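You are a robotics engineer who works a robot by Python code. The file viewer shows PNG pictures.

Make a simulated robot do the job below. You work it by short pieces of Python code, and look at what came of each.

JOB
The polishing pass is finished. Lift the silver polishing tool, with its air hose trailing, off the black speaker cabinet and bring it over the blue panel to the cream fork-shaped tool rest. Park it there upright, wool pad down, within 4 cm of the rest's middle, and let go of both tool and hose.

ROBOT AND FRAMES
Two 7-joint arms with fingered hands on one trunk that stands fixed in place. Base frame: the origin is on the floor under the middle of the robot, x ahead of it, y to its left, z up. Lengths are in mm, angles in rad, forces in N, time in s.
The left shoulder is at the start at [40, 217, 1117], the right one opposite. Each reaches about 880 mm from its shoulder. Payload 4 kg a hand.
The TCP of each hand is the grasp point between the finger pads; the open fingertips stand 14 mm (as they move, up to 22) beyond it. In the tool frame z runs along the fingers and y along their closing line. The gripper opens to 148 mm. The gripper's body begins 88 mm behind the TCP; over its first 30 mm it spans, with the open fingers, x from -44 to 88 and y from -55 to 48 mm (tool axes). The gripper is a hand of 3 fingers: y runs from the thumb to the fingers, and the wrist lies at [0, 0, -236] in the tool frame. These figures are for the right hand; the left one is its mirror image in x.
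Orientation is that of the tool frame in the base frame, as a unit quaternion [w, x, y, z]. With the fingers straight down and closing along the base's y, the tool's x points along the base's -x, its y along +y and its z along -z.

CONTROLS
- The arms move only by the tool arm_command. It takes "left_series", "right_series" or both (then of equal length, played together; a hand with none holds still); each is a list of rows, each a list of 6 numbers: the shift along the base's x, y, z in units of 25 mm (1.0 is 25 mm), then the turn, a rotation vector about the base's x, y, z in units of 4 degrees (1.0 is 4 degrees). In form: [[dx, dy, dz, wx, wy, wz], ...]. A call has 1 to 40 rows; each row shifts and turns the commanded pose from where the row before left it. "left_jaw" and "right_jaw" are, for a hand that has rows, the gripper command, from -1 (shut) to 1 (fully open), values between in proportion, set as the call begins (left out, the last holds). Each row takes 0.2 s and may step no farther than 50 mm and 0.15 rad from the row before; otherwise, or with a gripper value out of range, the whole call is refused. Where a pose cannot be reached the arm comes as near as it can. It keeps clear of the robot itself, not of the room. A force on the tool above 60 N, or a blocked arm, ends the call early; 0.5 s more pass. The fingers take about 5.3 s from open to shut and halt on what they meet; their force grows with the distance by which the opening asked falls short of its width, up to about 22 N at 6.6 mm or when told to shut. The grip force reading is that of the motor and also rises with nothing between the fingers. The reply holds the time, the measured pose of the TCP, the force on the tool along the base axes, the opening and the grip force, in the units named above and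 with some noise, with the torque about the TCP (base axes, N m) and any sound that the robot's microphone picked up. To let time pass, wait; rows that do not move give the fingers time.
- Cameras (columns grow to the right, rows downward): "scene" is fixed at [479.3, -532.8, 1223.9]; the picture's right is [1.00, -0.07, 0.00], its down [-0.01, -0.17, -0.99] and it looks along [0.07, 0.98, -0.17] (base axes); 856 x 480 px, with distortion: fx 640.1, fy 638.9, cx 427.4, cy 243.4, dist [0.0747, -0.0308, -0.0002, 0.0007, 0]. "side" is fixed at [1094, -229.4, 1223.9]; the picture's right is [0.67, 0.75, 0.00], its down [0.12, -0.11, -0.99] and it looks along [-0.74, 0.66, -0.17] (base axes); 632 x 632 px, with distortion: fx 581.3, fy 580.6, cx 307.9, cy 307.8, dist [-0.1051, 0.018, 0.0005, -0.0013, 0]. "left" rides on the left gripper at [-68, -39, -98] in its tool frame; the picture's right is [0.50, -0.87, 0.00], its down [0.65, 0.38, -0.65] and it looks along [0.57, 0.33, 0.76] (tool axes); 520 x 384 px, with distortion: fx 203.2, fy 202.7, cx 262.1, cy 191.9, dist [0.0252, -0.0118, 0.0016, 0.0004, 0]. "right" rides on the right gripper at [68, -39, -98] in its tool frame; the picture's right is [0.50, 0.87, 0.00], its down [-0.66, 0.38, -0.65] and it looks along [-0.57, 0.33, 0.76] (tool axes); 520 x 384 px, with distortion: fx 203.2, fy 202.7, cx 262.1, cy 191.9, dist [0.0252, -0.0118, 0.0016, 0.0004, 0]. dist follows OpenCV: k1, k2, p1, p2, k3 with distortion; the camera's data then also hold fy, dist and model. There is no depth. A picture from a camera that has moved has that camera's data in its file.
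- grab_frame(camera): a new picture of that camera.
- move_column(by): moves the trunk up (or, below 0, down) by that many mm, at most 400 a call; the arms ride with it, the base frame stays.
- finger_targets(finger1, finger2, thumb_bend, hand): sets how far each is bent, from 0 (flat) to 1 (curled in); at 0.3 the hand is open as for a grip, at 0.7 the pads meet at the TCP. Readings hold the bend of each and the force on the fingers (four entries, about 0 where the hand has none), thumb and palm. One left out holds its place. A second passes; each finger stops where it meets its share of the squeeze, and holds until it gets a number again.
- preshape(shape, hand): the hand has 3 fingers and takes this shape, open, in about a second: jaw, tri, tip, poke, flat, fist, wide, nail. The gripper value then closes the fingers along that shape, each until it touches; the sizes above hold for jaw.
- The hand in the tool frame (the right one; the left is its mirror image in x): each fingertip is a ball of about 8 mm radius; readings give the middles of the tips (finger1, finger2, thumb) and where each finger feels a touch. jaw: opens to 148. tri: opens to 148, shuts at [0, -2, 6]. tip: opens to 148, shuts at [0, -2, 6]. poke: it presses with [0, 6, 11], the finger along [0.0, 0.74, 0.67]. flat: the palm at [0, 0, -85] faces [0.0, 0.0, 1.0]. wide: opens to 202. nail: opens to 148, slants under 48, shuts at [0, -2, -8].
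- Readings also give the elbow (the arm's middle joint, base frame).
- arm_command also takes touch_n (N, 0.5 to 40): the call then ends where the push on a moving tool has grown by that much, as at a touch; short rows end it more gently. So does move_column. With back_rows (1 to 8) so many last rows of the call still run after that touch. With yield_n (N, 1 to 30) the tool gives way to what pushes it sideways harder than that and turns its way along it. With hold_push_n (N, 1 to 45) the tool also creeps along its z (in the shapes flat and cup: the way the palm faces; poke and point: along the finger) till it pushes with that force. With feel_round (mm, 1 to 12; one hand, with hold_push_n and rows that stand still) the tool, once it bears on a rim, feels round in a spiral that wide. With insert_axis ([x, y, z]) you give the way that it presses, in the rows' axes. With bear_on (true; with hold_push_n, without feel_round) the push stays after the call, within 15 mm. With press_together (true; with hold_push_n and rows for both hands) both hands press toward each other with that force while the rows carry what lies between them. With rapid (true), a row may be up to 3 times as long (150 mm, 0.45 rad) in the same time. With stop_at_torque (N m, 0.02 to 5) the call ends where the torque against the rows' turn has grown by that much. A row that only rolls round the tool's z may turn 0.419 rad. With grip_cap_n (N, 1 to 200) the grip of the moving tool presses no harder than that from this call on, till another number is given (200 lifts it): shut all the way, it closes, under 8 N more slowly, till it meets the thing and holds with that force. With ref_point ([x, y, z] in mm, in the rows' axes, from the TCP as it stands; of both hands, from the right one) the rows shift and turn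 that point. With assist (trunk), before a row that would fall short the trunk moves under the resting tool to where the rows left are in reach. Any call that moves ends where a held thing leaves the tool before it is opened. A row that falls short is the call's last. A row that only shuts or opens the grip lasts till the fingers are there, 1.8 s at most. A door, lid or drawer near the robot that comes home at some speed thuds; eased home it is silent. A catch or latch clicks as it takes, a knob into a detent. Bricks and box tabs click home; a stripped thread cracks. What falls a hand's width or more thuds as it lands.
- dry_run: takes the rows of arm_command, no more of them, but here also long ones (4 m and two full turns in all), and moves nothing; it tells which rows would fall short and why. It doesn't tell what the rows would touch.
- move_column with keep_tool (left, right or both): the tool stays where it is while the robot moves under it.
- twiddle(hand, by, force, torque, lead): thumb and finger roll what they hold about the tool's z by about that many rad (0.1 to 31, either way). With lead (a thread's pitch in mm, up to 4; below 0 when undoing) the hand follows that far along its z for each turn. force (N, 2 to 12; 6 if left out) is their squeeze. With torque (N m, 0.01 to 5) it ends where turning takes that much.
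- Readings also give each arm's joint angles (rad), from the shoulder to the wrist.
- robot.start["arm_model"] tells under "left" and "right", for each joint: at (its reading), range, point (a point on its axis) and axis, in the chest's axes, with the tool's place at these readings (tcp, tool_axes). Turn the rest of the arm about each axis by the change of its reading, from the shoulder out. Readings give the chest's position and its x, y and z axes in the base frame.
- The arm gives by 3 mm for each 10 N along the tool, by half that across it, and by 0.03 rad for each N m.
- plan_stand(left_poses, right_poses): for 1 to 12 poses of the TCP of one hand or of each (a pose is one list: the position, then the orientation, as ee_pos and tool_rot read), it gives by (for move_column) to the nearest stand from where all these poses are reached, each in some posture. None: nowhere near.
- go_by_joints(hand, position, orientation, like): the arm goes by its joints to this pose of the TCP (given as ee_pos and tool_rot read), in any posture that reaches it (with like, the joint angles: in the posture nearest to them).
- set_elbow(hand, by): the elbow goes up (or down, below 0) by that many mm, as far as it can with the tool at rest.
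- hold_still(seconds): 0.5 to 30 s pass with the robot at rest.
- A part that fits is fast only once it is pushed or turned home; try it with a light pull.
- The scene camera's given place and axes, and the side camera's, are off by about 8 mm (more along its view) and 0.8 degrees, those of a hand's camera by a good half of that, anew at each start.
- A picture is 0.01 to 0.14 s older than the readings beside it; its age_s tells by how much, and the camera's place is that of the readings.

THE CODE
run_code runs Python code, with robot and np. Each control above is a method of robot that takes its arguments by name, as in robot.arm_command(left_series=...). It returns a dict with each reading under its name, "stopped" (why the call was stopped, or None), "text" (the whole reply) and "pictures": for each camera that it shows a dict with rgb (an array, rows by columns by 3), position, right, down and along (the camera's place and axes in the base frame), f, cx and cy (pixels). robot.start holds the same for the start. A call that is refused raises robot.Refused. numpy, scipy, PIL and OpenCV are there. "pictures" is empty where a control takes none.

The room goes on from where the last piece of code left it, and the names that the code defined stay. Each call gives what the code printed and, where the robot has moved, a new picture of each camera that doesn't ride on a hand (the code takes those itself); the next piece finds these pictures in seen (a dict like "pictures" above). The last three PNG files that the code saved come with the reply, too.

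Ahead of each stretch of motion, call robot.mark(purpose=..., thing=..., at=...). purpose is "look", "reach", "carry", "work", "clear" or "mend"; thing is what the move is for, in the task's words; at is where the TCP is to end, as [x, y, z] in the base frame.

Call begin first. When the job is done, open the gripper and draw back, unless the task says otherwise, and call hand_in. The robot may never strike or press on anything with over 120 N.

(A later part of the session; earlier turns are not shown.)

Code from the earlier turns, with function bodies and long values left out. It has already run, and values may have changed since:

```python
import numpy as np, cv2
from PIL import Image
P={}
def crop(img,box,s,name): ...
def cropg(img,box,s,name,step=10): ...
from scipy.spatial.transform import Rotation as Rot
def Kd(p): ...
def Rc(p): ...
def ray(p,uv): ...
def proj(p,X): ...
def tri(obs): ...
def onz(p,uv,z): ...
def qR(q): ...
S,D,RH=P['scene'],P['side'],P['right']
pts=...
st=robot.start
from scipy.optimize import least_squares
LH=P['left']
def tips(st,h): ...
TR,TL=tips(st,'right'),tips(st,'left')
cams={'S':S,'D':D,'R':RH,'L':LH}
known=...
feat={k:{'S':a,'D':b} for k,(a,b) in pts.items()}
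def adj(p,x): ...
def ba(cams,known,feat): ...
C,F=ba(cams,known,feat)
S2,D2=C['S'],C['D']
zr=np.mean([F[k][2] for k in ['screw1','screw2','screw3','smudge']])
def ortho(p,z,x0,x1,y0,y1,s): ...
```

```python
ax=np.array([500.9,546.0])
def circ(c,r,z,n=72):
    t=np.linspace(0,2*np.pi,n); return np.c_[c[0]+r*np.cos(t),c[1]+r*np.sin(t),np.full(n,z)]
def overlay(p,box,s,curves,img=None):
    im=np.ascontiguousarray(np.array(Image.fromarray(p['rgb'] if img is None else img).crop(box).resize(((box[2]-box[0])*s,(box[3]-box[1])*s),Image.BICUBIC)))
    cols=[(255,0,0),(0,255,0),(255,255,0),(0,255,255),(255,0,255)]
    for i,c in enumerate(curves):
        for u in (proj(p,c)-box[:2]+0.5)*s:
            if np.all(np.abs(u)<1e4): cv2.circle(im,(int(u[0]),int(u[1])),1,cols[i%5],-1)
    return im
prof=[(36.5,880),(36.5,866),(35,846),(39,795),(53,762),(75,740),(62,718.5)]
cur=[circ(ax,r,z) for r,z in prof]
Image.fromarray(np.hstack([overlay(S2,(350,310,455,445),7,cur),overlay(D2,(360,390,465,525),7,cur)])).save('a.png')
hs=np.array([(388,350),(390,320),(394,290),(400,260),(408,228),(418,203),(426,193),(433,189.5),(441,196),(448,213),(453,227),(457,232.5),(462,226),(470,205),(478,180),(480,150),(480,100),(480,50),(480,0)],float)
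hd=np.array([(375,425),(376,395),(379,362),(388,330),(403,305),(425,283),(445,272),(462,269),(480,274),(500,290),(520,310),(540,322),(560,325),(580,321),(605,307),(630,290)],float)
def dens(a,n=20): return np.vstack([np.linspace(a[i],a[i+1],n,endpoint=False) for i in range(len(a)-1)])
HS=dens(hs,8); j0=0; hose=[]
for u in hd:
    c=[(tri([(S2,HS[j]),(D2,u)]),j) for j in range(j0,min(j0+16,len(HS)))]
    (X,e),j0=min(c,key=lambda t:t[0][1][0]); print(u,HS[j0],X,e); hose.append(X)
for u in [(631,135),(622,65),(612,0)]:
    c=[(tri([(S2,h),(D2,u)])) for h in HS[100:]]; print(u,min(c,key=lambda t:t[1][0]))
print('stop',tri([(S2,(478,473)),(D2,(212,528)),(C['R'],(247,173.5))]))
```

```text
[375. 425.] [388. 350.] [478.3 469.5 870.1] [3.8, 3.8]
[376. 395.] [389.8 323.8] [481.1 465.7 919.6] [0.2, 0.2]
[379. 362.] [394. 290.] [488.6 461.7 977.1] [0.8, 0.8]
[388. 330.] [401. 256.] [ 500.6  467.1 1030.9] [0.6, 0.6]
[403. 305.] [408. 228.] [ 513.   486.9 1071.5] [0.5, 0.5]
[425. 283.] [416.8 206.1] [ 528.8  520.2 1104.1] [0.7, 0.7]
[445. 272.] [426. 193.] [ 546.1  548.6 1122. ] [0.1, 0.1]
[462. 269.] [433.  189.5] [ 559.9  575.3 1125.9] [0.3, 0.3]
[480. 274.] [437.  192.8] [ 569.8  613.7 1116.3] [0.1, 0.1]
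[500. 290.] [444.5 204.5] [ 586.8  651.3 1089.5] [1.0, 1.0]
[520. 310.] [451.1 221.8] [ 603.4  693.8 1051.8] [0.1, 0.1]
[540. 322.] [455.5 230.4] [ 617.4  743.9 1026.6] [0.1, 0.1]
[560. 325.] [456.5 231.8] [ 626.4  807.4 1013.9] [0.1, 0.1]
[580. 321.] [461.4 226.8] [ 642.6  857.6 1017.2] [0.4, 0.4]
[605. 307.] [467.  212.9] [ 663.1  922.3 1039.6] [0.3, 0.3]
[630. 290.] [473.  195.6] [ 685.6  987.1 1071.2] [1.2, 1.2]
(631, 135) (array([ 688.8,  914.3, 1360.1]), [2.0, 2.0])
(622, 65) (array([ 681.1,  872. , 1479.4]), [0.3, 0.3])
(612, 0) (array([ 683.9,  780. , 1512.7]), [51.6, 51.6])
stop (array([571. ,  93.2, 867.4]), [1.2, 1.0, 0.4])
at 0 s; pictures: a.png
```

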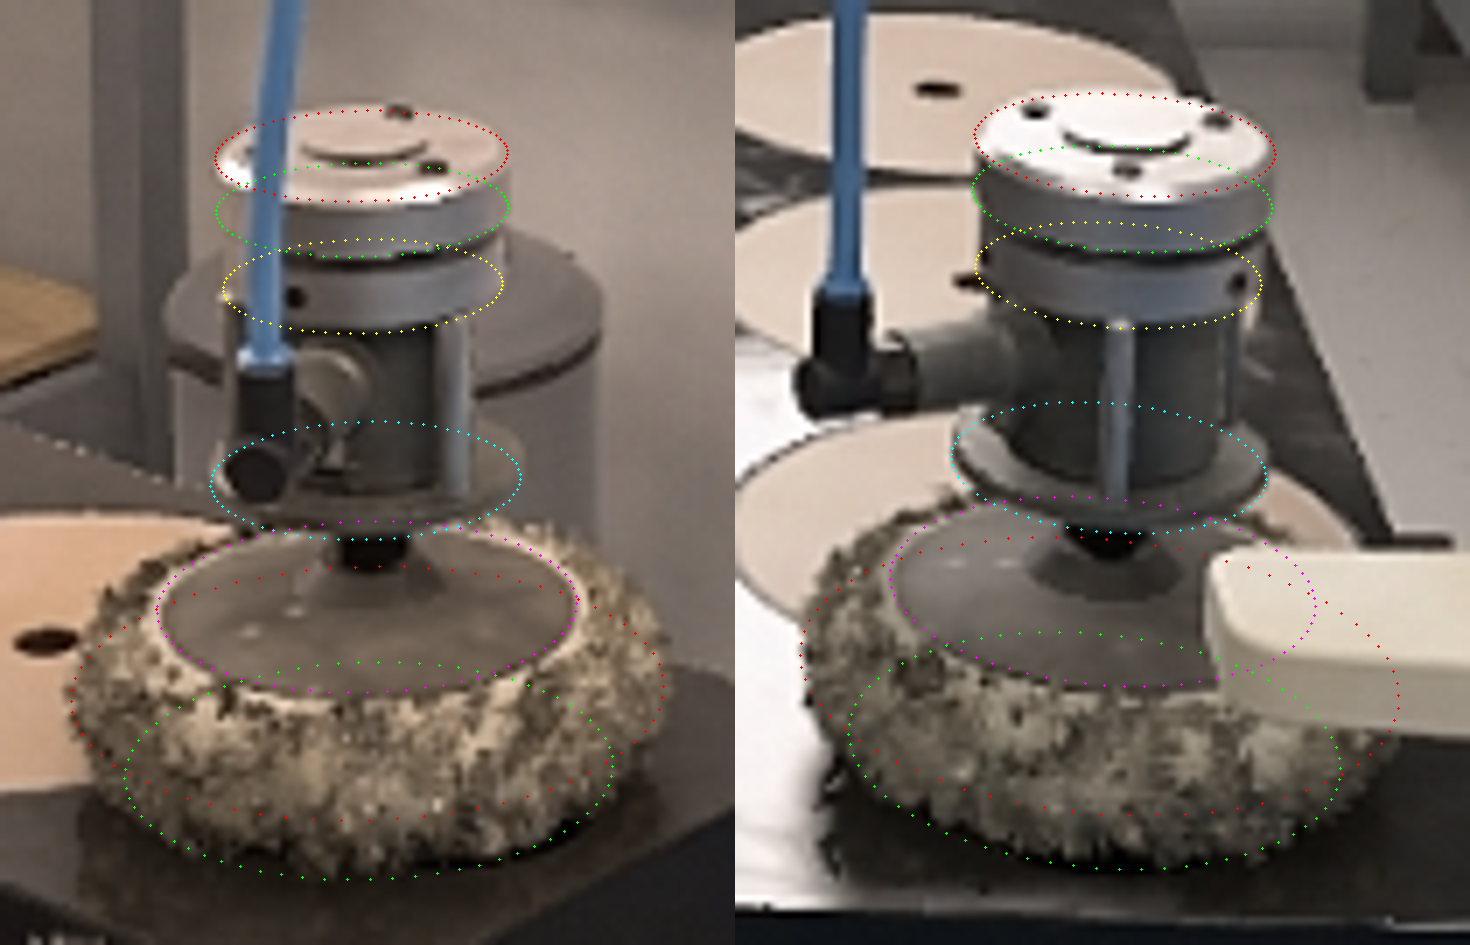

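```python
from scipy.spatial.transform import Slerp
def Rfp(phi,pitch,roll=0):
    a,b=np.radians([phi,pitch]); z=np.array([np.cos(a)*np.cos(b),np.sin(a)*np.cos(b),-np.sin(b)]); y=np.array([-np.sin(a),np.cos(a),0]); x=np.cross(y,z)
    return np.c_[x,y,z]@Rot.from_euler('z',roll,degrees=True).as_matrix()
def Rq(R):
    q=Rot.from_matrix(R).as_quat(); return [q[3],q[0],q[1],q[2]]
def rows(ps,Rs):
    return [list(map(float,np.r_[(ps[i+1]-ps[i])/25,np.degrees(Rot.from_matrix(Rs[i+1]@Rs[i].T).as_rotvec())/4])) for i in range(len(ps)-1)]
def bez(cp,t):
    cp=[np.array(c,float) for c in cp]
    while len(cp)>1: cp=[a*(1-t)+b*t for a,b in zip(cp[:-1],cp[1:])]
    return cp[0]
def path(cp,R0,R1,n,ease=True):
    tt=np.linspace(0,1,200); B=np.array([bez(cp,t) for t in tt]); L=np.r_[0,np.cumsum(np.linalg.norm(np.diff(B,axis=0),axis=1))]+1e-9*tt
    s=np.linspace(0,1,n+1); s=s*s*(3-2*s) if ease else s
    sl=Slerp([0,1],Rot.from_matrix([R0,R1]))
    return [bez(cp,np.interp(k*L[-1],L,tt)) for k in s],[sl(min(1,k)).as_matrix() for k in s]
Rg=Rfp(-10,20)
capc=np.r_[ax,862.5]
off=np.array([0,-36.0,5.0])   # cap middle in the tool frame
pg=capc-Rg@off; ppre=pg-95*Rg[:,2]-5*Rg[:,1]
p0=np.array(st['left_ee_pos']);R0=qR(st['left_tool_rot'])
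print(pg,ppre)
ps,Rs=path([p0,p0+[90,0,-130],ppre-90*Rg[:,2],ppre],R0,Rg,16)
r1=rows(ps,Rs)
restc=np.array([826,285.5]); tgt=restc+6*np.array([1,1])/2**.5
pe=pg+np.r_[tgt-ax,929-718.3]
extra=rows([ppre,pg,pg+[0,0,120],pg+[80,-60,250],pe+[0,0,45],pe,pe-120*Rg[:,2]],[Rg]*7)
print(robot.dry_run(left_series=r1+extra)['text'])
print(robot.plan_stand(left_poses=[list(map(float,np.r_[p,Rq(Rg)])) for p in (pg,pe,pe+[0,0,45])])['text'])
print(np.abs(np.array(r1)).max(0),pe)
```

```text
[502.5 582.3 864.2] [413.7 592.8 896.7]
every row is in reach
left fingertips at the last pose, as now bent (base frame): [[757.0, 378.0, 1182.0], [709.0, 386.0, 1049.0], [712.0, 261.0, 1115.0]]
by: 0.0
[0.9 0.1 1.2 0.1 1.6 0.2] [ 831.9  326.  1074.9]
at 0 s; pictures: scene, side
```

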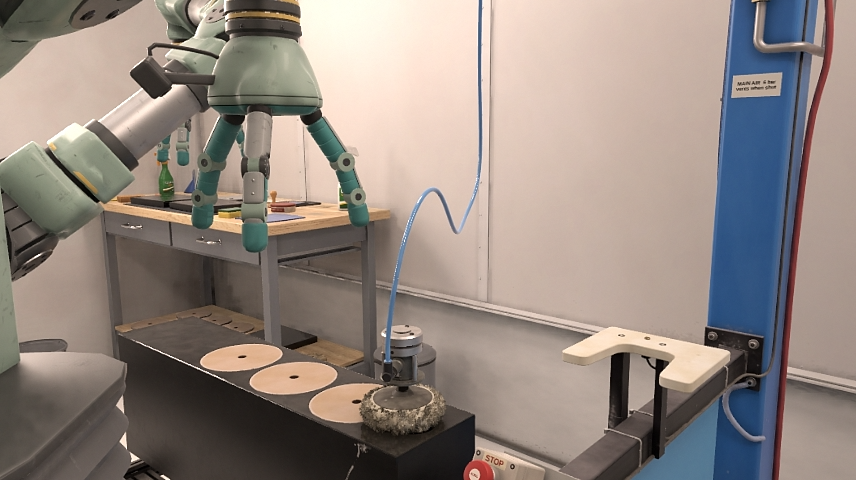

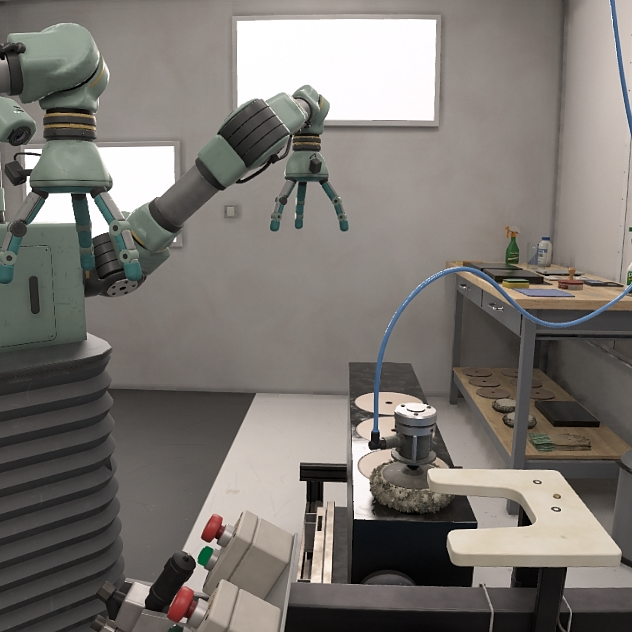

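```python
def show(r):
    print(r['stopped'],{k:r[k] for k in r if k.startswith('left') or k in('time','chest position')})
    if 'sound' in r['text']: print(r['text'])
robot.mark(purpose='reach',thing='silver polishing tool',at=[float(v) for v in pg])
r=robot.arm_command(left_series=r1,left_jaw=1); print(r['text']); rpre=r
Q={c:robot.grab_frame(camera=c)['pictures'][c] for c in ['left','scene','side']}
Image.fromarray(overlay(Q['left'],(0,0,520,384),3,cur)).save('a.png')
T=tips(r,'left')
Image.fromarray(overlay(S2,(220,220,470,450),4,[T],Q['scene']['rgb'])).save('b.png')
Image.fromarray(overlay(D2,(280,290,480,520),4,[T],Q['side']['rgb'])).save('c.png')
```

```text
time: 4.6
left_ee_pos: [413.0, 589.6, 898.1]
left_tool_rot: [0.574, 0.07, 0.815, -0.049]
left_force: [-0.1, -0.1, 0.7]
left_torque: [0.03, -0.01, 0.02]
left_grip_width: 148.1
left_gripper_force: 0.1
left_shape: jaw
left_bend: [0.3, 0.3, 0.3]
left_finger forces: [0.0, 0.0, 0.0, 0.1, 0.0, 0.0]
left_fingertips: [[-70.5, 40.8, 6.8], [71.1, 41.0, 6.3], [0.2, -82.4, 6.4]]
left_joint angles: [1.862, 0.672, 2.173, 1.78, 1.206, 2.356, 1.134]
left_elbow: [303.8, 463.3, 1180.3]
right_ee_pos: [382.4, 28.0, 1151.3]
right_tool_rot: [-0.001, 0.0, 1.0, -0.001]
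right_force: [-0.5, 0.3, -0.6]
right_torque: [0.01, -0.02, 0.03]
right_grip_width: 147.9
right_gripper_force: 0.0
right_shape: jaw
right_bend: [0.3, 0.3, 0.3]
right_finger forces: [0.1, 0.0, 0.1, 0.0, 0.1, 0.0]
right_fingertips: [[71.4, 41.0, 6.0], [-70.8, 41.1, 5.9], [0.7, -82.1, 5.7]]
right_joint angles: [2.154, 0.157, -1.438, 1.595, -1.745, 2.185, 2.337]
right_elbow: [344.1, -248.0, 1323.5]
left joints allow a turn about the tool's z of: [4.363, -2.094]
trunk travel left (down, up): [-288.0, 218.0]
chest position: [4.2, 2.9, 1116.9]
chest axes: [[1.0, 0.0, -0.0039], [0.0, 1.0, -0.0021], [0.0039, 0.0021, 1.0]]
at 5 s; pictures: scene, side, a.png, b.png, c.png
```

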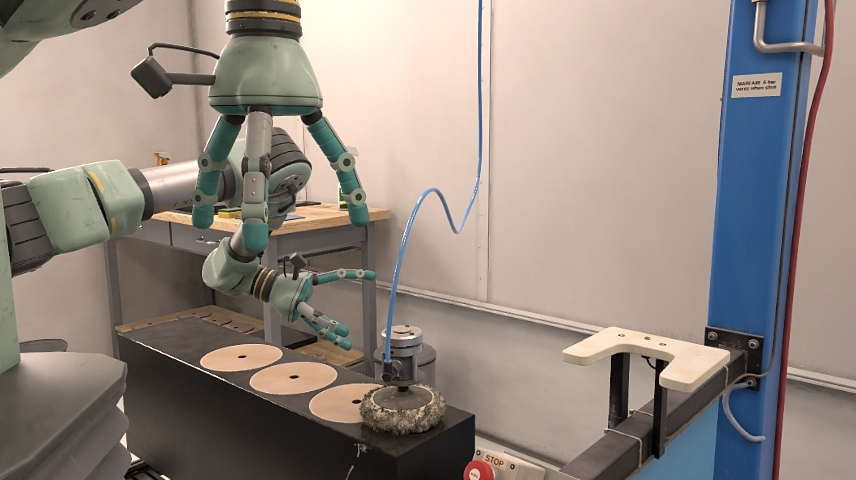

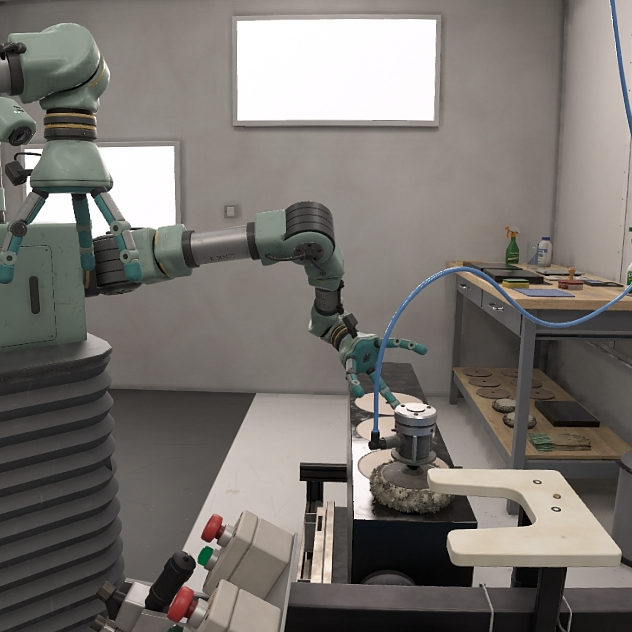

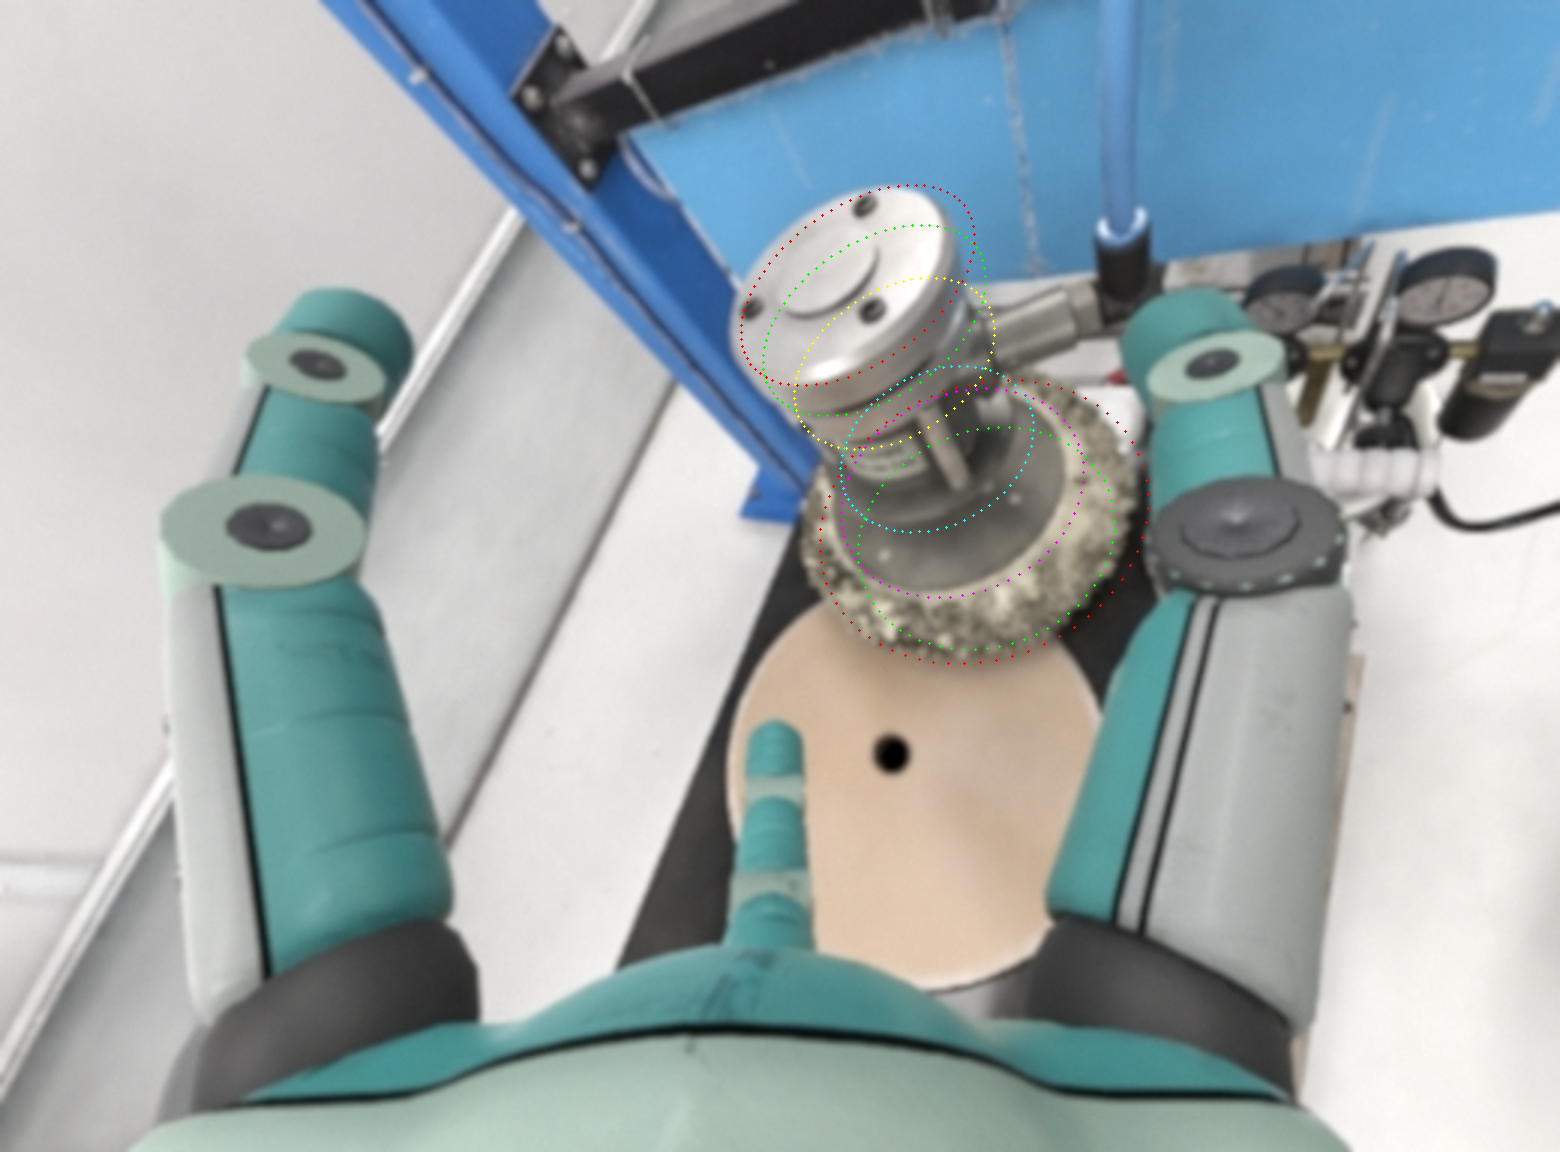

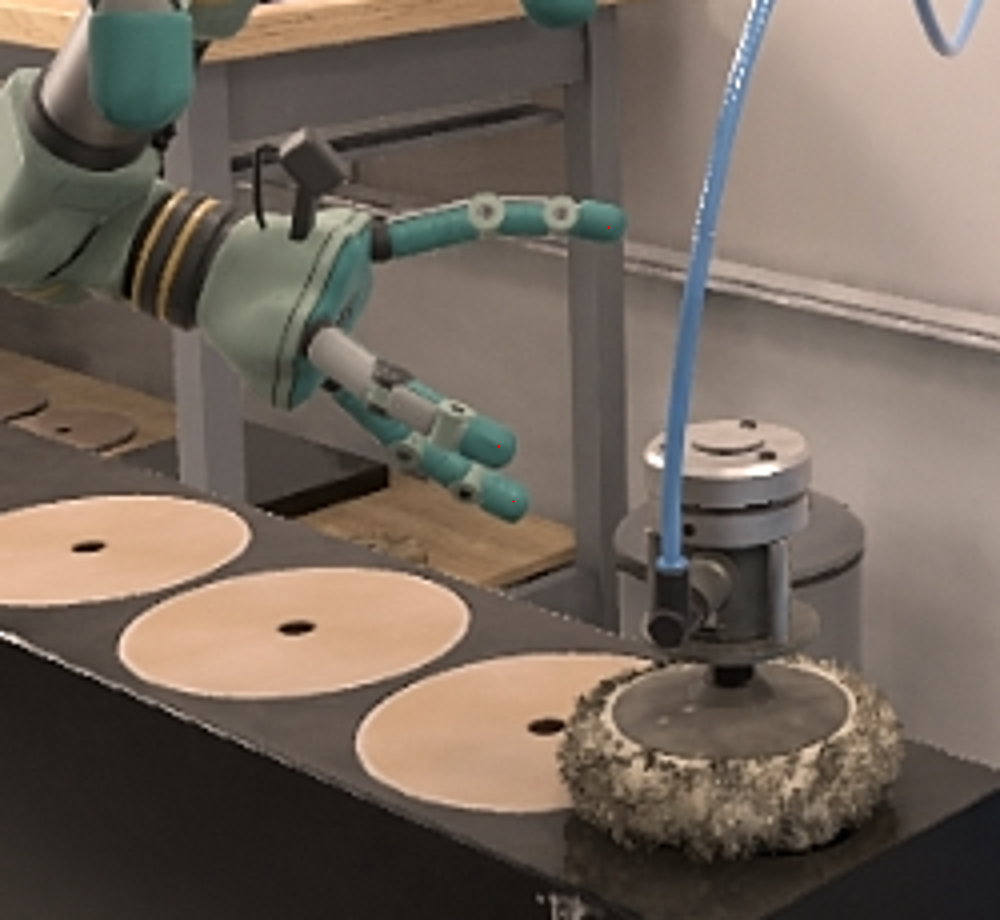

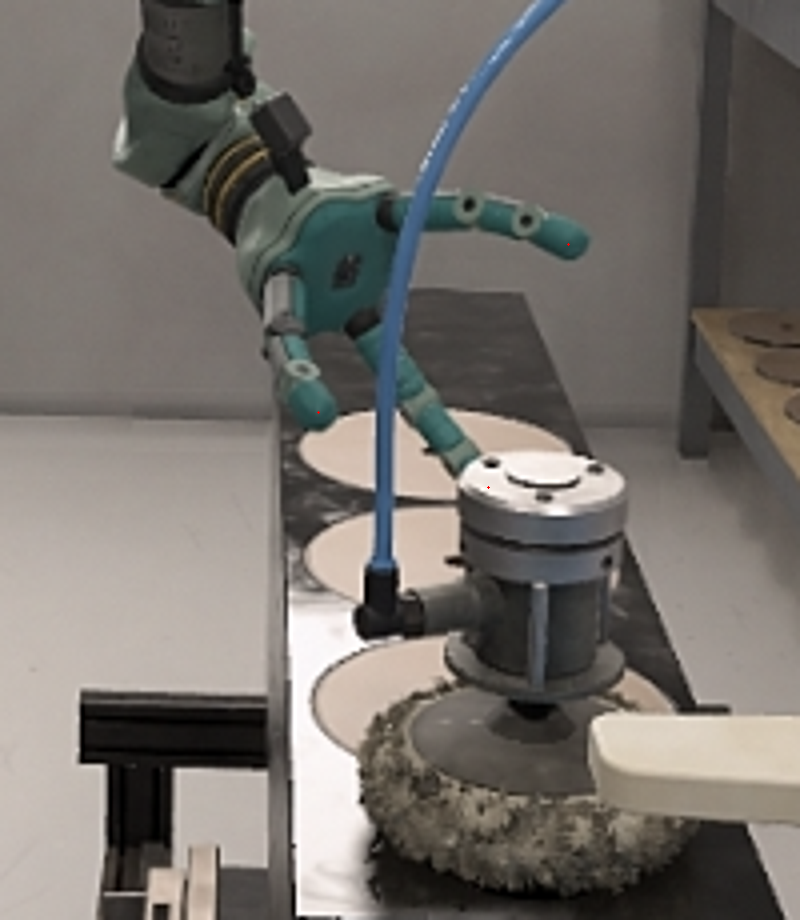

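```python
capc=np.r_[ax,860.0]; off=np.array([0,-36.0,4.0]); pg=capc-Rg@off
pc=np.array(r['left_ee_pos']); Rcur=qR(r['left_tool_rot'])
ps,Rs=path([pc,pg-25*Rg[:,2]-5*Rg[:,1],pg],Rg,Rg,8)
robot.mark(purpose='reach',thing='silver polishing tool',at=[float(v) for v in pg])
r=robot.arm_command(left_series=rows(ps,Rs)); show(r); print(pg)
def look(r,boxS,boxD,cur=[]):
    global Q
    Q={c:robot.grab_frame(camera=c)['pictures'][c] for c in ['left','scene','side']}
    Image.fromarray(overlay(Q['left'],(0,0,520,384),2,cur)).save('a.png')
    T=tips(r,'left'); print(T)
    Image.fromarray(overlay(S2,boxS,5,[T],Q['scene']['rgb'])).save('b.png')
    Image.fromarray(overlay(D2,boxD,5,[T],Q['side']['rgb'])).save('c.png')
look(r,(300,270,480,450),(320,345,500,525),cur[:3])
```

```text
None {'time': 6.8, 'left_ee_pos': [503.6, 581.3, 861.3], 'left_tool_rot': [0.574, 0.07, 0.815, -0.049], 'left_force': [0.2, -1.9, 0.3], 'left_torque': [0.01, 0.0, 0.01], 'left_grip_width': 148.1, 'left_gripper_force': 0.1, 'left_shape': 'jaw', 'left_bend': [0.3, 0.3, 0.3], 'left_finger forces': [0.0, 0.0, 0.0, 0.0, 0.0, 0.0], 'left_fingertips': [[-70.5, 40.8, 6.8], [71.1, 41.0, 6.3], [0.2, -82.4, 6.4]], 'left_joint angles': [1.616, 0.485, 2.213, 1.578, 1.599, 2.271, 1.459], 'left_elbow': [353.6, 409.5, 1113.9], "left joints allow a turn about the tool's z of": [5.411, -1.396], 'chest position': [4.1, 2.3, 1116.7]}
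[503.4 582.1 861.4]
[[540.3 616.3 925.4]
 [492.8 624.8 792.3]
 [495.4 499.1 858.9]]
at 7 s; pictures: scene, side, a.png, b.png, c.png
```

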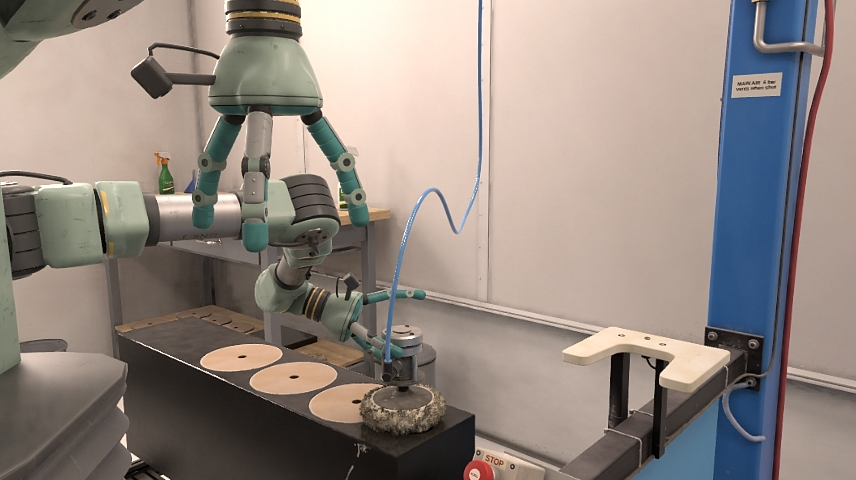

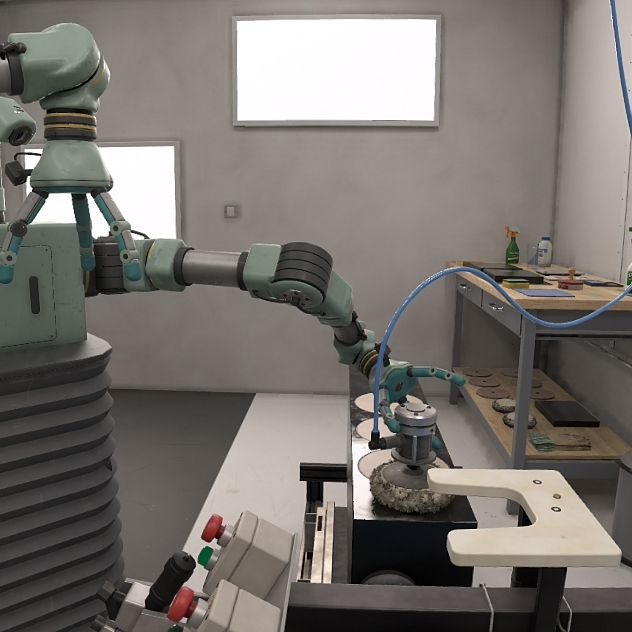

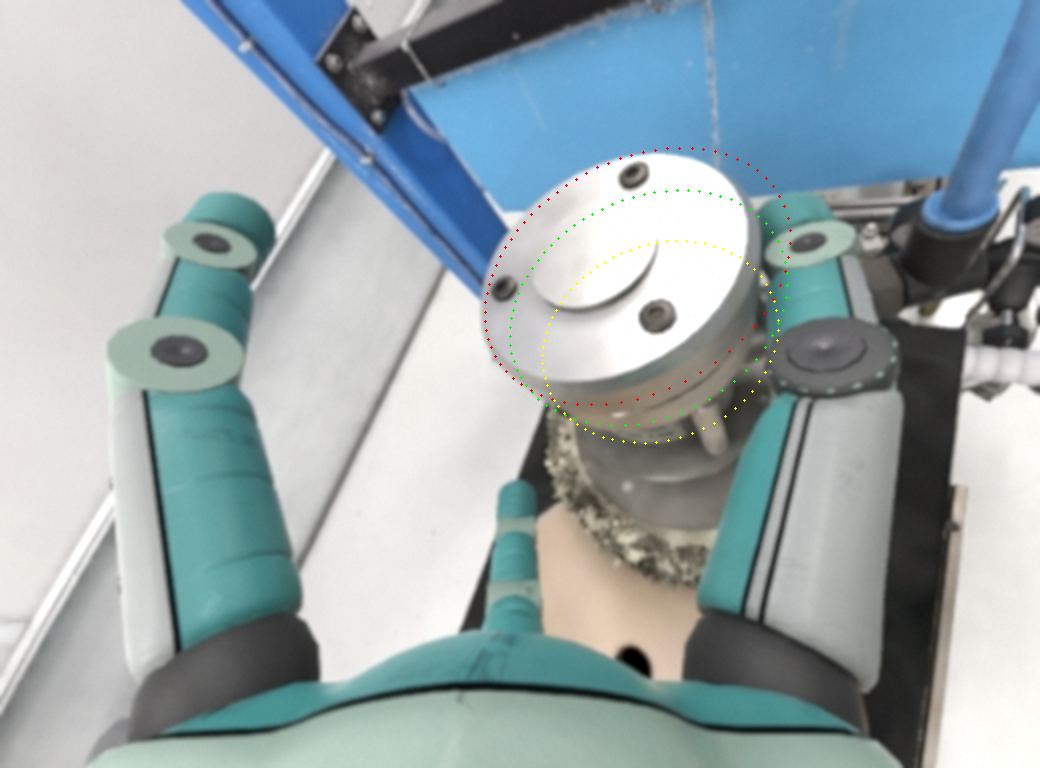

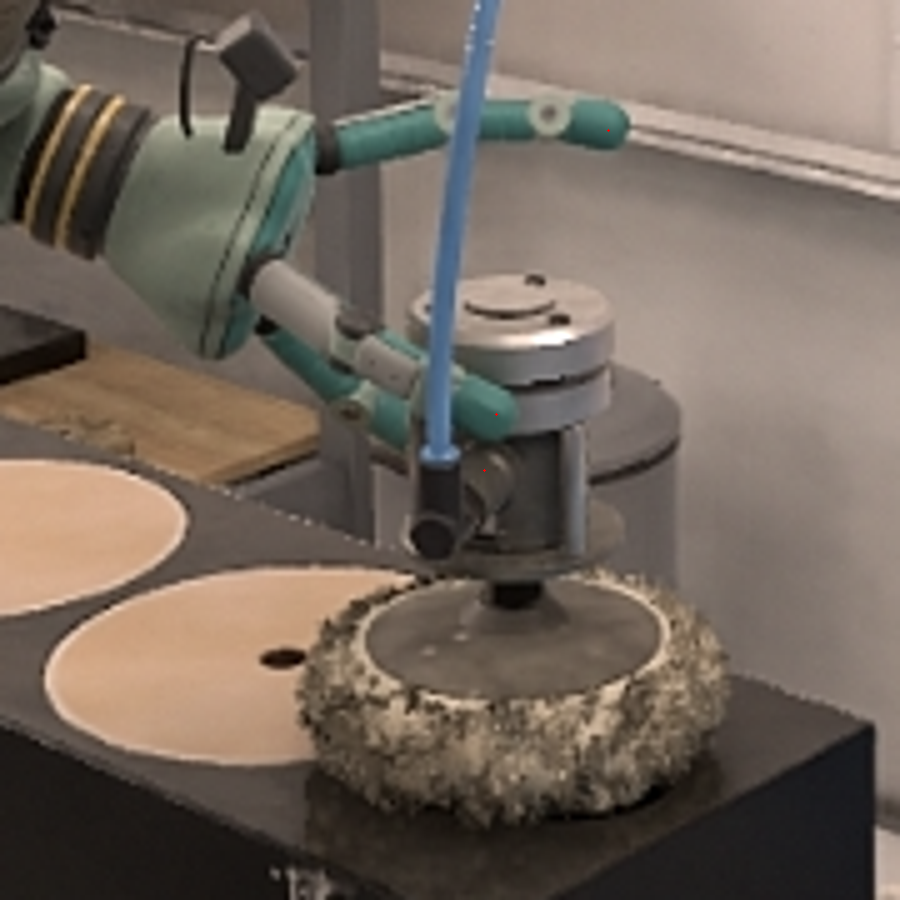

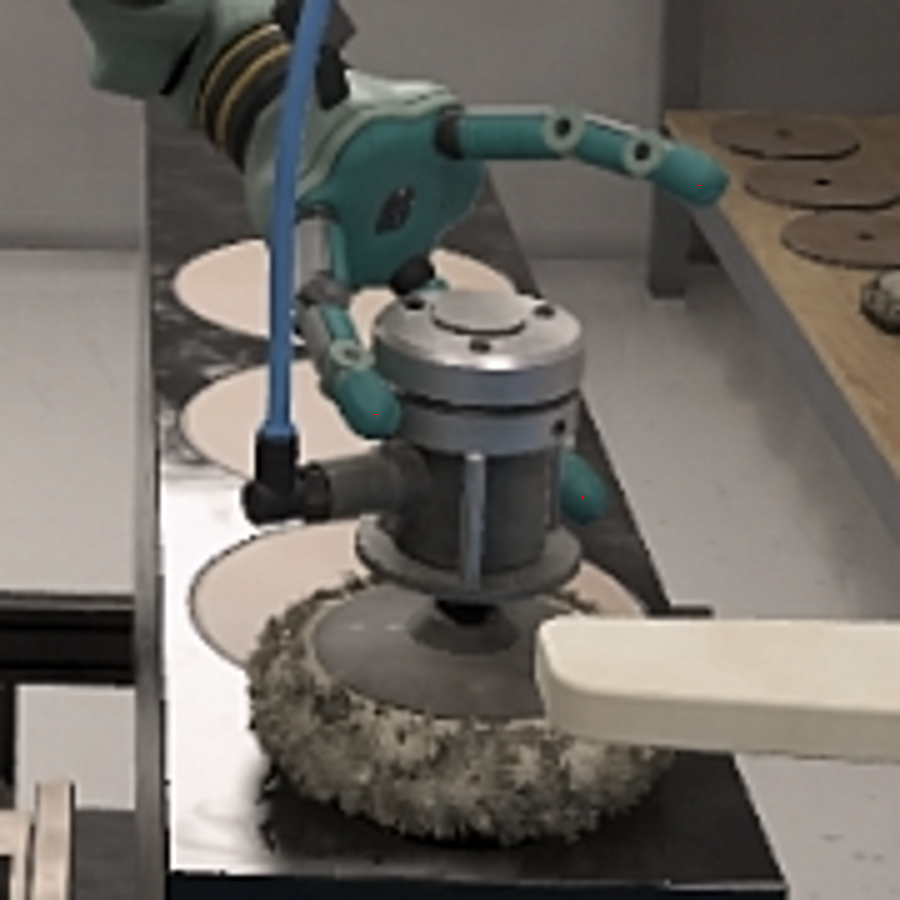

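```python
rg=r
Lt=dict(Q['left']); Rm=qR(r['left_tool_rot']); 
Lt.update(position=np.array([-68,-39,-98.]),right=Rm.T@Q['left']['right'],down=Rm.T@Q['left']['down'],along=Rm.T@Q['left']['along'])
print(Rm.T@(Q['left']['position']-r['left_ee_pos']))
sc=[tri([(S2,a),(D2,b)])[0] for a,b in [((411.3,333.4),(415.7,413.8)),((406.5,325.7),(428.5,406.8)),((385.5,331.5),(402.4,405.4))]]
print(np.array(sc),np.mean(sc,0),[np.linalg.norm(sc[i]-sc[i-1]) for i in range(3)])
h3=onz(S2,(356.5,401),718.3)
Xw=np.array(sc+[F['elbow top'],h3])
u1=(np.array([(864,206),(749,308),(872,311),(1122,225),(891,754)])+.5)/3-.5
u2=(np.array([(634,174),(502,289),(657,315),(960,210),(633,661)])+.5)/2-.5
tp=np.array(r['left_fingertips'])
edge=[[(225,192),(268,215),(275,232),(195,205)],[(517,480),(499,500),(536,500)],[(795,192),(755,212),(746,238),(828,203)]]
def res(x,det=False):
    c=adj(Lt,x[:6]); o=list(x[:3]/4)+list(x[3:6]/.008)+list(x[6:9]/4)
    for rr,u in((rpre,u1),(rg,u2)):
        e=proj(c,(Xw+x[6:9]-rr['left_ee_pos'])@qR(rr['left_tool_rot']))-u; o+=list(e.ravel()/1.5)
        if det: print(e)
    for t,es in zip(tp,edge):
        for e in es:
            a,v=ray(c,(np.array(e)+.5)/2-.5); d=np.linalg.norm(np.cross(t-a,v)); o.append((d-9.3)/1.0)
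            if det: print(round(d,1),end=' ')
    return np.array(o)
s=least_squares(res,np.zeros(9),x_scale=[1,1,1,.002,.002,.002,1,1,1]); res(s.x,True); print('\n',s.x[:3],np.degrees(s.x[3:6]),s.x[6:])
Lc=adj(Lt,s.x[:6])
print('cap middle in tool frame',(np.r_[ax,863.5]+s.x[6:9]-rg['left_ee_pos'])@Rm)
```

```text
[-66.7 -38.5 -97.5]
[[517.8 525.7 882.8]
 [511.  570.1 882.8]
 [473.6 545.  881.3]] [500.8 547.  882.3] [np.float64(48.246886816280735), np.float64(44.92660111896574), np.float64(45.11822394211568)]
[[ 0.5 -1.1]
 [ 1.8 -1.3]
 [-0.3  2.9]
 [ 0.4 -0.9]
 [-0.2 -0.8]]
[[ 0.1 -0.6]
 [ 2.4 -2.5]
 [-1.5  5.8]
 [-1.2 -3.7]
 [-0.8  1.5]]
9.3 8.9 8.6 9.3 9.8 8.1 8.9 9.0 9.4 9.4 9.4 
 [ 0.1 -2.6 -1.4] [ 0.6  0.1 -0.1] [ 4.7 -2.7 -1.8]
cap middle in tool frame [ -3.2 -37.1   7.8]
at 7 s; pictures: none, as the robot has not moved
```

```python
def res(x,det=False):
    c=adj(Lt,x[:6]); o=list(x[:3]/4)+list(x[3:6]/.008)+list(x[6:9]/4)
    a=np.radians(-51+x[9]+np.array([0,120,240])); rr_=26+x[10]; o+=[x[9]/3,x[10]/0.5]
    X=np.vstack([np.c_[ax[0]+rr_*np.cos(a),ax[1]+rr_*np.sin(a),np.full(3,882.5)],Xw[3]+x[11:14],Xw[4]+x[14:17]]); o+=list(x[11:17]/1.2)
    for rr,u,dd in ((rpre,u1,x[17:20]),(rg,u2,0)):
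        e=proj(c,(X+x[6:9]+dd-rr['left_ee_pos'])@qR(rr['left_tool_rot']))-u; o+=list(e.ravel()/.7)
        if det: print(e)
    o+=list(x[17:20]/1.0)
    for t,es in zip(tp,edge):
        for e in es:
            a,v=ray(c,(np.array(e)+.5)/2-.5); d=np.linalg.norm(np.cross(t-a,v)); o.append((d-9.0)/1.0)
    return np.array(o)
s=least_squares(res,np.zeros(20),x_scale=[1,1,1,.002,.002,.002]+[1]*14); res(s.x,True); print(s.cost,s.x[:3],np.degrees(s.x[3:6]),s.x[6:])
Lc=adj(Lt,s.x[:6])
print('cap middle in tool frame',(np.r_[ax,863.5]+s.x[6:9]-rg['left_ee_pos'])@Rm)
```

```text
[[-0.2 -0.6]
 [ 0.3  0.1]
 [-0.  -0.2]
 [ 0.2  0.7]
 [ 0.  -0.7]]
[[-0.4  0.3]
 [ 0.4 -0.3]
 [ 0.1  0.5]
 [-0.1 -0.6]
 [-0.4  0.7]]
7.557979655287633 [ 0.2 -3.7 -1.2] [0.2 0.2 0.1] [ 3.8 -1.7 -1.3 -0.5  0.3 -1.1  0.6 -0.4  0.4 -0.9 -0.8 -0.7  1.   0.2]
cap middle in tool frame [ -3.3 -36.3   6.6]
at 7 s; pictures: none, as the robot has not moved
```

```python
fw=np.array([np.cos(np.radians(-10)),np.sin(np.radians(-10)),0])
d=5*fw
robot.mark(purpose='reach',thing='silver polishing tool',at=[float(v) for v in pg+d])
r=robot.arm_command(left_series=[list(map(float,np.r_[d/25,0,0,0]))]); show(r)
r=robot.finger_targets(finger1=0.62,finger2=0.62,hand='left'); show(r)
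look(r,(300,270,480,450),(320,345,500,525))
```

```text
None {'time': 7.5, 'left_ee_pos': [508.4, 581.4, 861.1], 'left_tool_rot': [0.572, 0.071, 0.815, -0.05], 'left_force': [-0.2, -0.7, 0.9], 'left_torque': [0.02, -0.03, -0.09], 'left_grip_width': 148.1, 'left_gripper_force': 0.0, 'left_shape': 'jaw', 'left_bend': [0.3, 0.3, 0.3], 'left_finger forces': [0.1, 0.1, 0.0, 0.1, 1.3, 0.0], 'left_fingertips': [[-70.5, 40.8, 6.8], [71.1, 41.0, 6.3], [0.7, -82.2, 6.6]], 'left_touch': [None, None, [-1.5, -70.9, -16.3]], 'left_joint angles': [1.611, 0.476, 2.208, 1.566, 1.62, 2.257, 1.484], 'left_elbow': [355.4, 406.5, 1112.2], "left joints allow a turn about the tool's z of": [5.411, -1.396], 'chest position': [4.0, 2.1, 1116.7]}
None {'time': 8.9, 'left_ee_pos': [509.8, 580.1, 861.4], 'left_tool_rot': [0.573, 0.072, 0.815, -0.05], 'left_force': [-2.0, -3.4, -0.3], 'left_mean force': [-1.44, -1.85, -0.06], 'left_torque': [0.02, -0.02, -0.06], 'left_grip_width': 87.0, 'left_gripper_force': 1.9, 'left_shape': 'fingers', 'left_bend': [0.59, 0.59, 0.32], 'left_finger forces': [0.1, 0.0, 0.0, 0.0, 4.3, 0.0], 'left_fingertips': [[-23.4, 12.4, 8.1], [22.3, 13.0, 8.0], [-0.4, -85.5, 4.1]], 'left_touch': [None, None, [-0.9, -70.3, -17.6]], 'left_joint angles': [1.611, 0.475, 2.21, 1.566, 1.621, 2.257, 1.482], 'left_elbow': [353.8, 402.9, 1110.5], 'chest position': [4.2, 1.1, 1116.6]}
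[[527.3 589.6 880.7]
 [512.1 592.9 837.7]
 [498.8 495.2 860.3]]
at 9 s; pictures: scene, side, a.png, b.png, c.png
```

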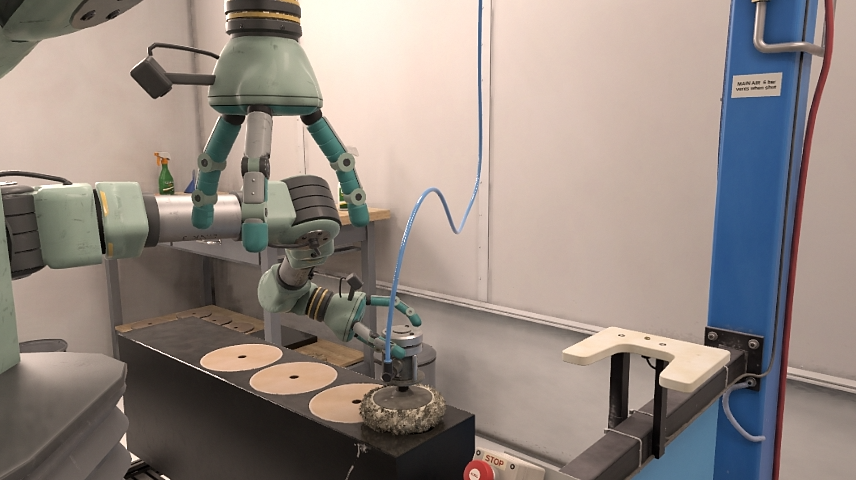

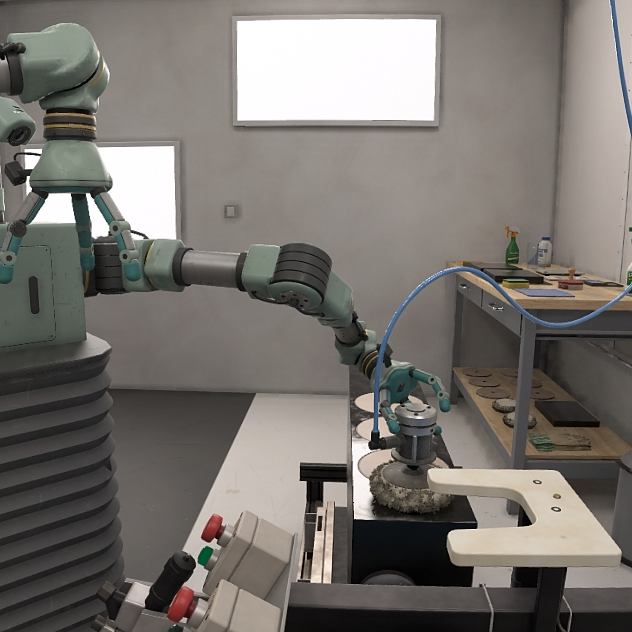

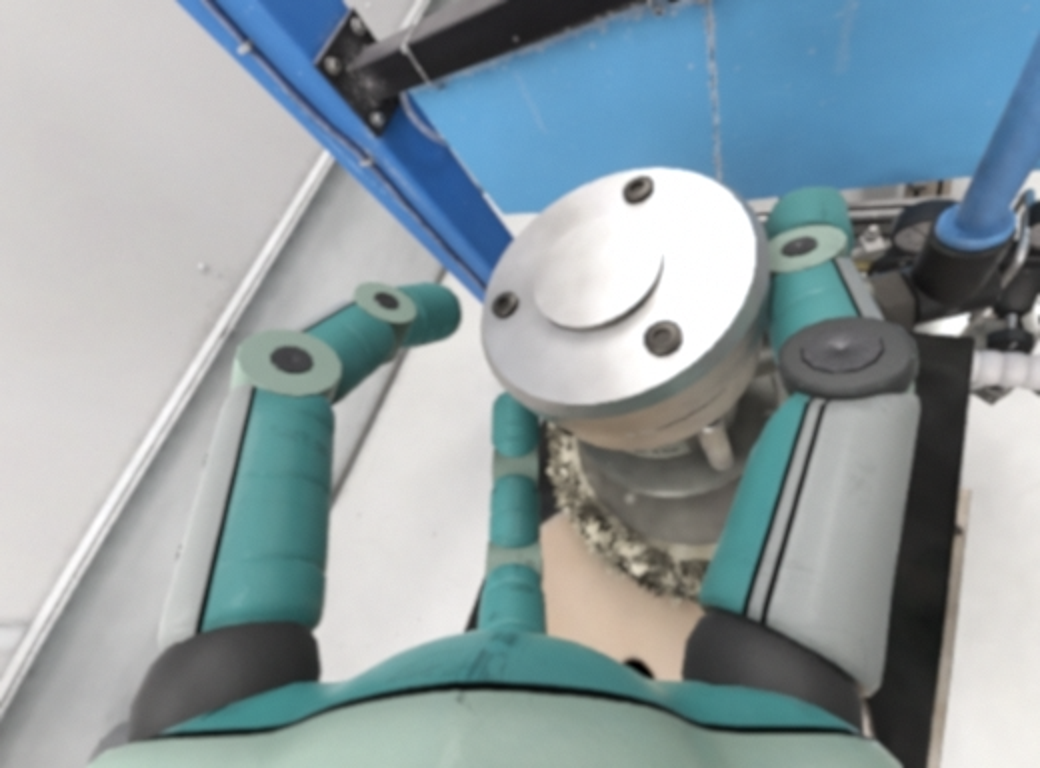

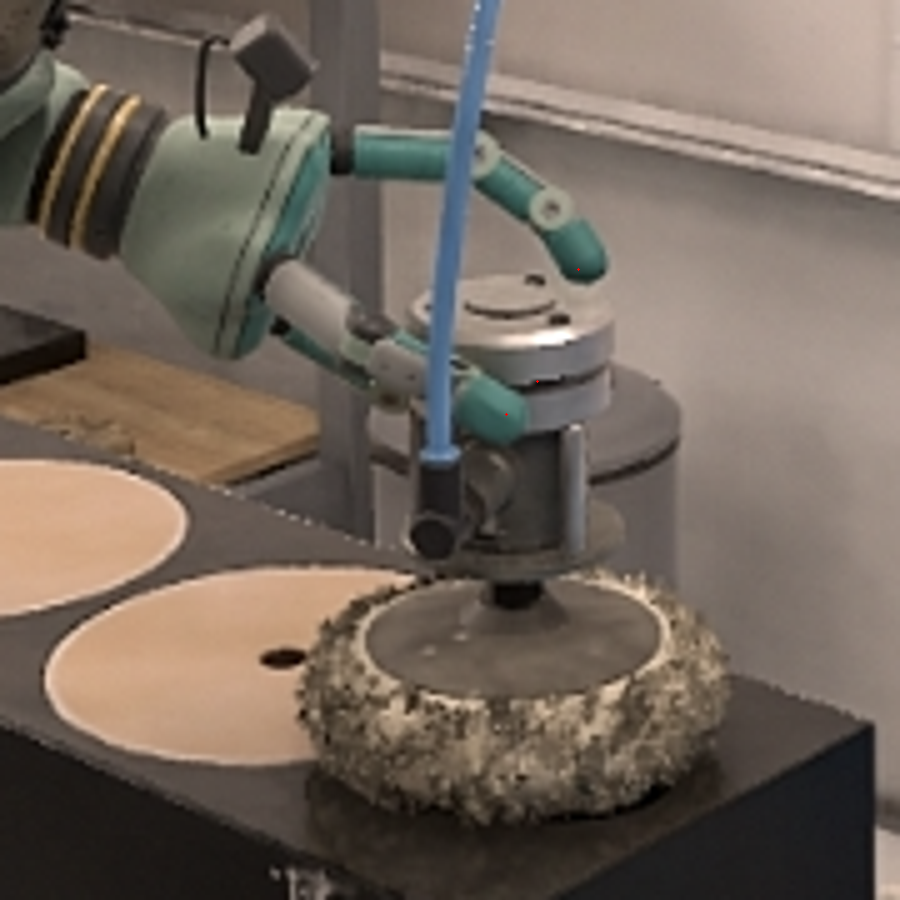

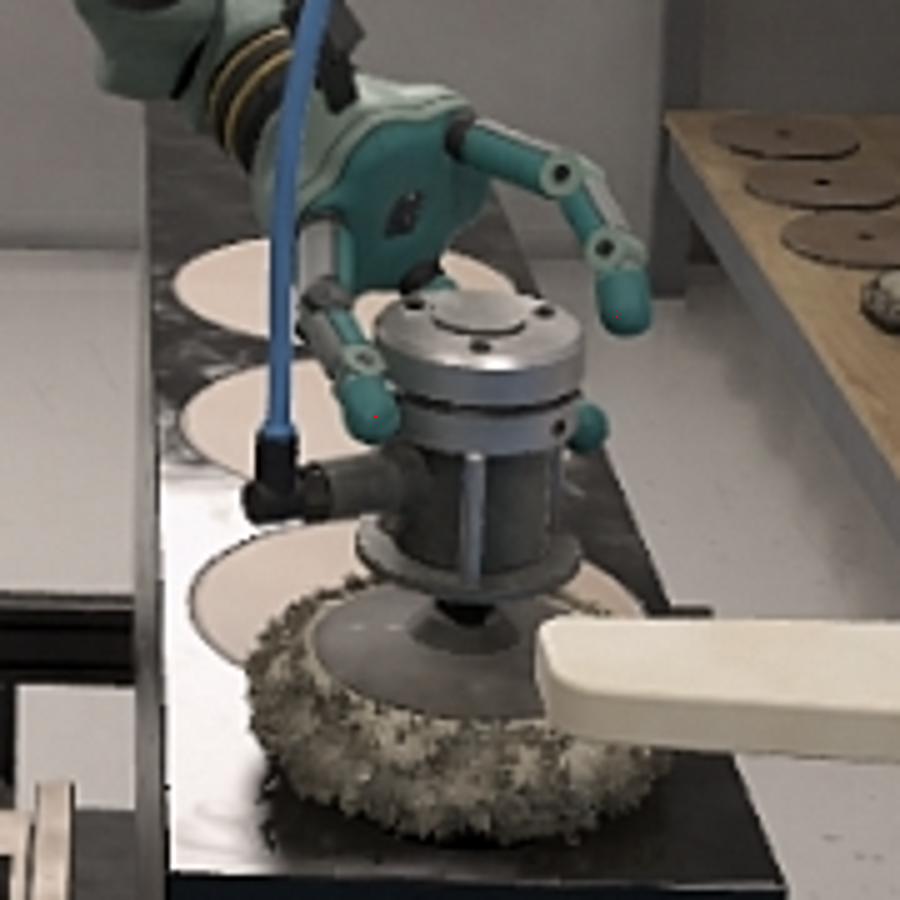

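```python
def cappose(u,r,scale=2):
    u=(np.array(u,float)+.5)/scale-.5; Rm=qR(r['left_tool_rot'])
    def f(x):
        a=np.radians(x[3]+np.array([0,120,240])); X=np.c_[x[0]+26.3*np.cos(a),x[1]+26.3*np.sin(a),np.full(3,x[2])]
        return (proj(Lc,(X-r['left_ee_pos'])@Rm)-u).ravel()
    s=least_squares(f,np.r_[np.array(r['left_ee_pos'])+[0,-36,20],-51]); c=s.x[:3]-[0,0,19]
    print('cap top',s.x,'res',s.fun,'mid in tool',(c-r['left_ee_pos'])@Rm); return s.x
x=cappose([(638,189),(504,304),(662,338)],r)
Rm=qR(r['left_tool_rot']); t=Rm@np.array(r['left_touch'][2])+r['left_ee_pos']; print(t,np.linalg.norm(t[:2]-x[:2]),np.degrees(np.arctan2(*(t[:2]-x[:2])[::-1])))
for t in tips(r,'left'): print(t,np.linalg.norm(t[:2]-x[:2]),np.degrees(np.arctan2(*(t[:2]-x[:2])[::-1])))
```

```text
cap top [505.5 544.8 880.9 -52.1] res [-0.1  0.   0.  -0.1  0.   0.1] mid in tool [ -1.2 -35.5   1.7]
[481.5 513.7 868.1] 39.28538719740863 -127.70513945203197
[527.3 589.6 880.7] 49.77316485468582 64.12380640015174
[512.1 592.9 837.7] 48.572416034858215 82.29724040647574
[498.8 495.2 860.3] 50.03222837531257 -97.74327499922501
at 9 s; pictures: none, as the robot has not moved
```

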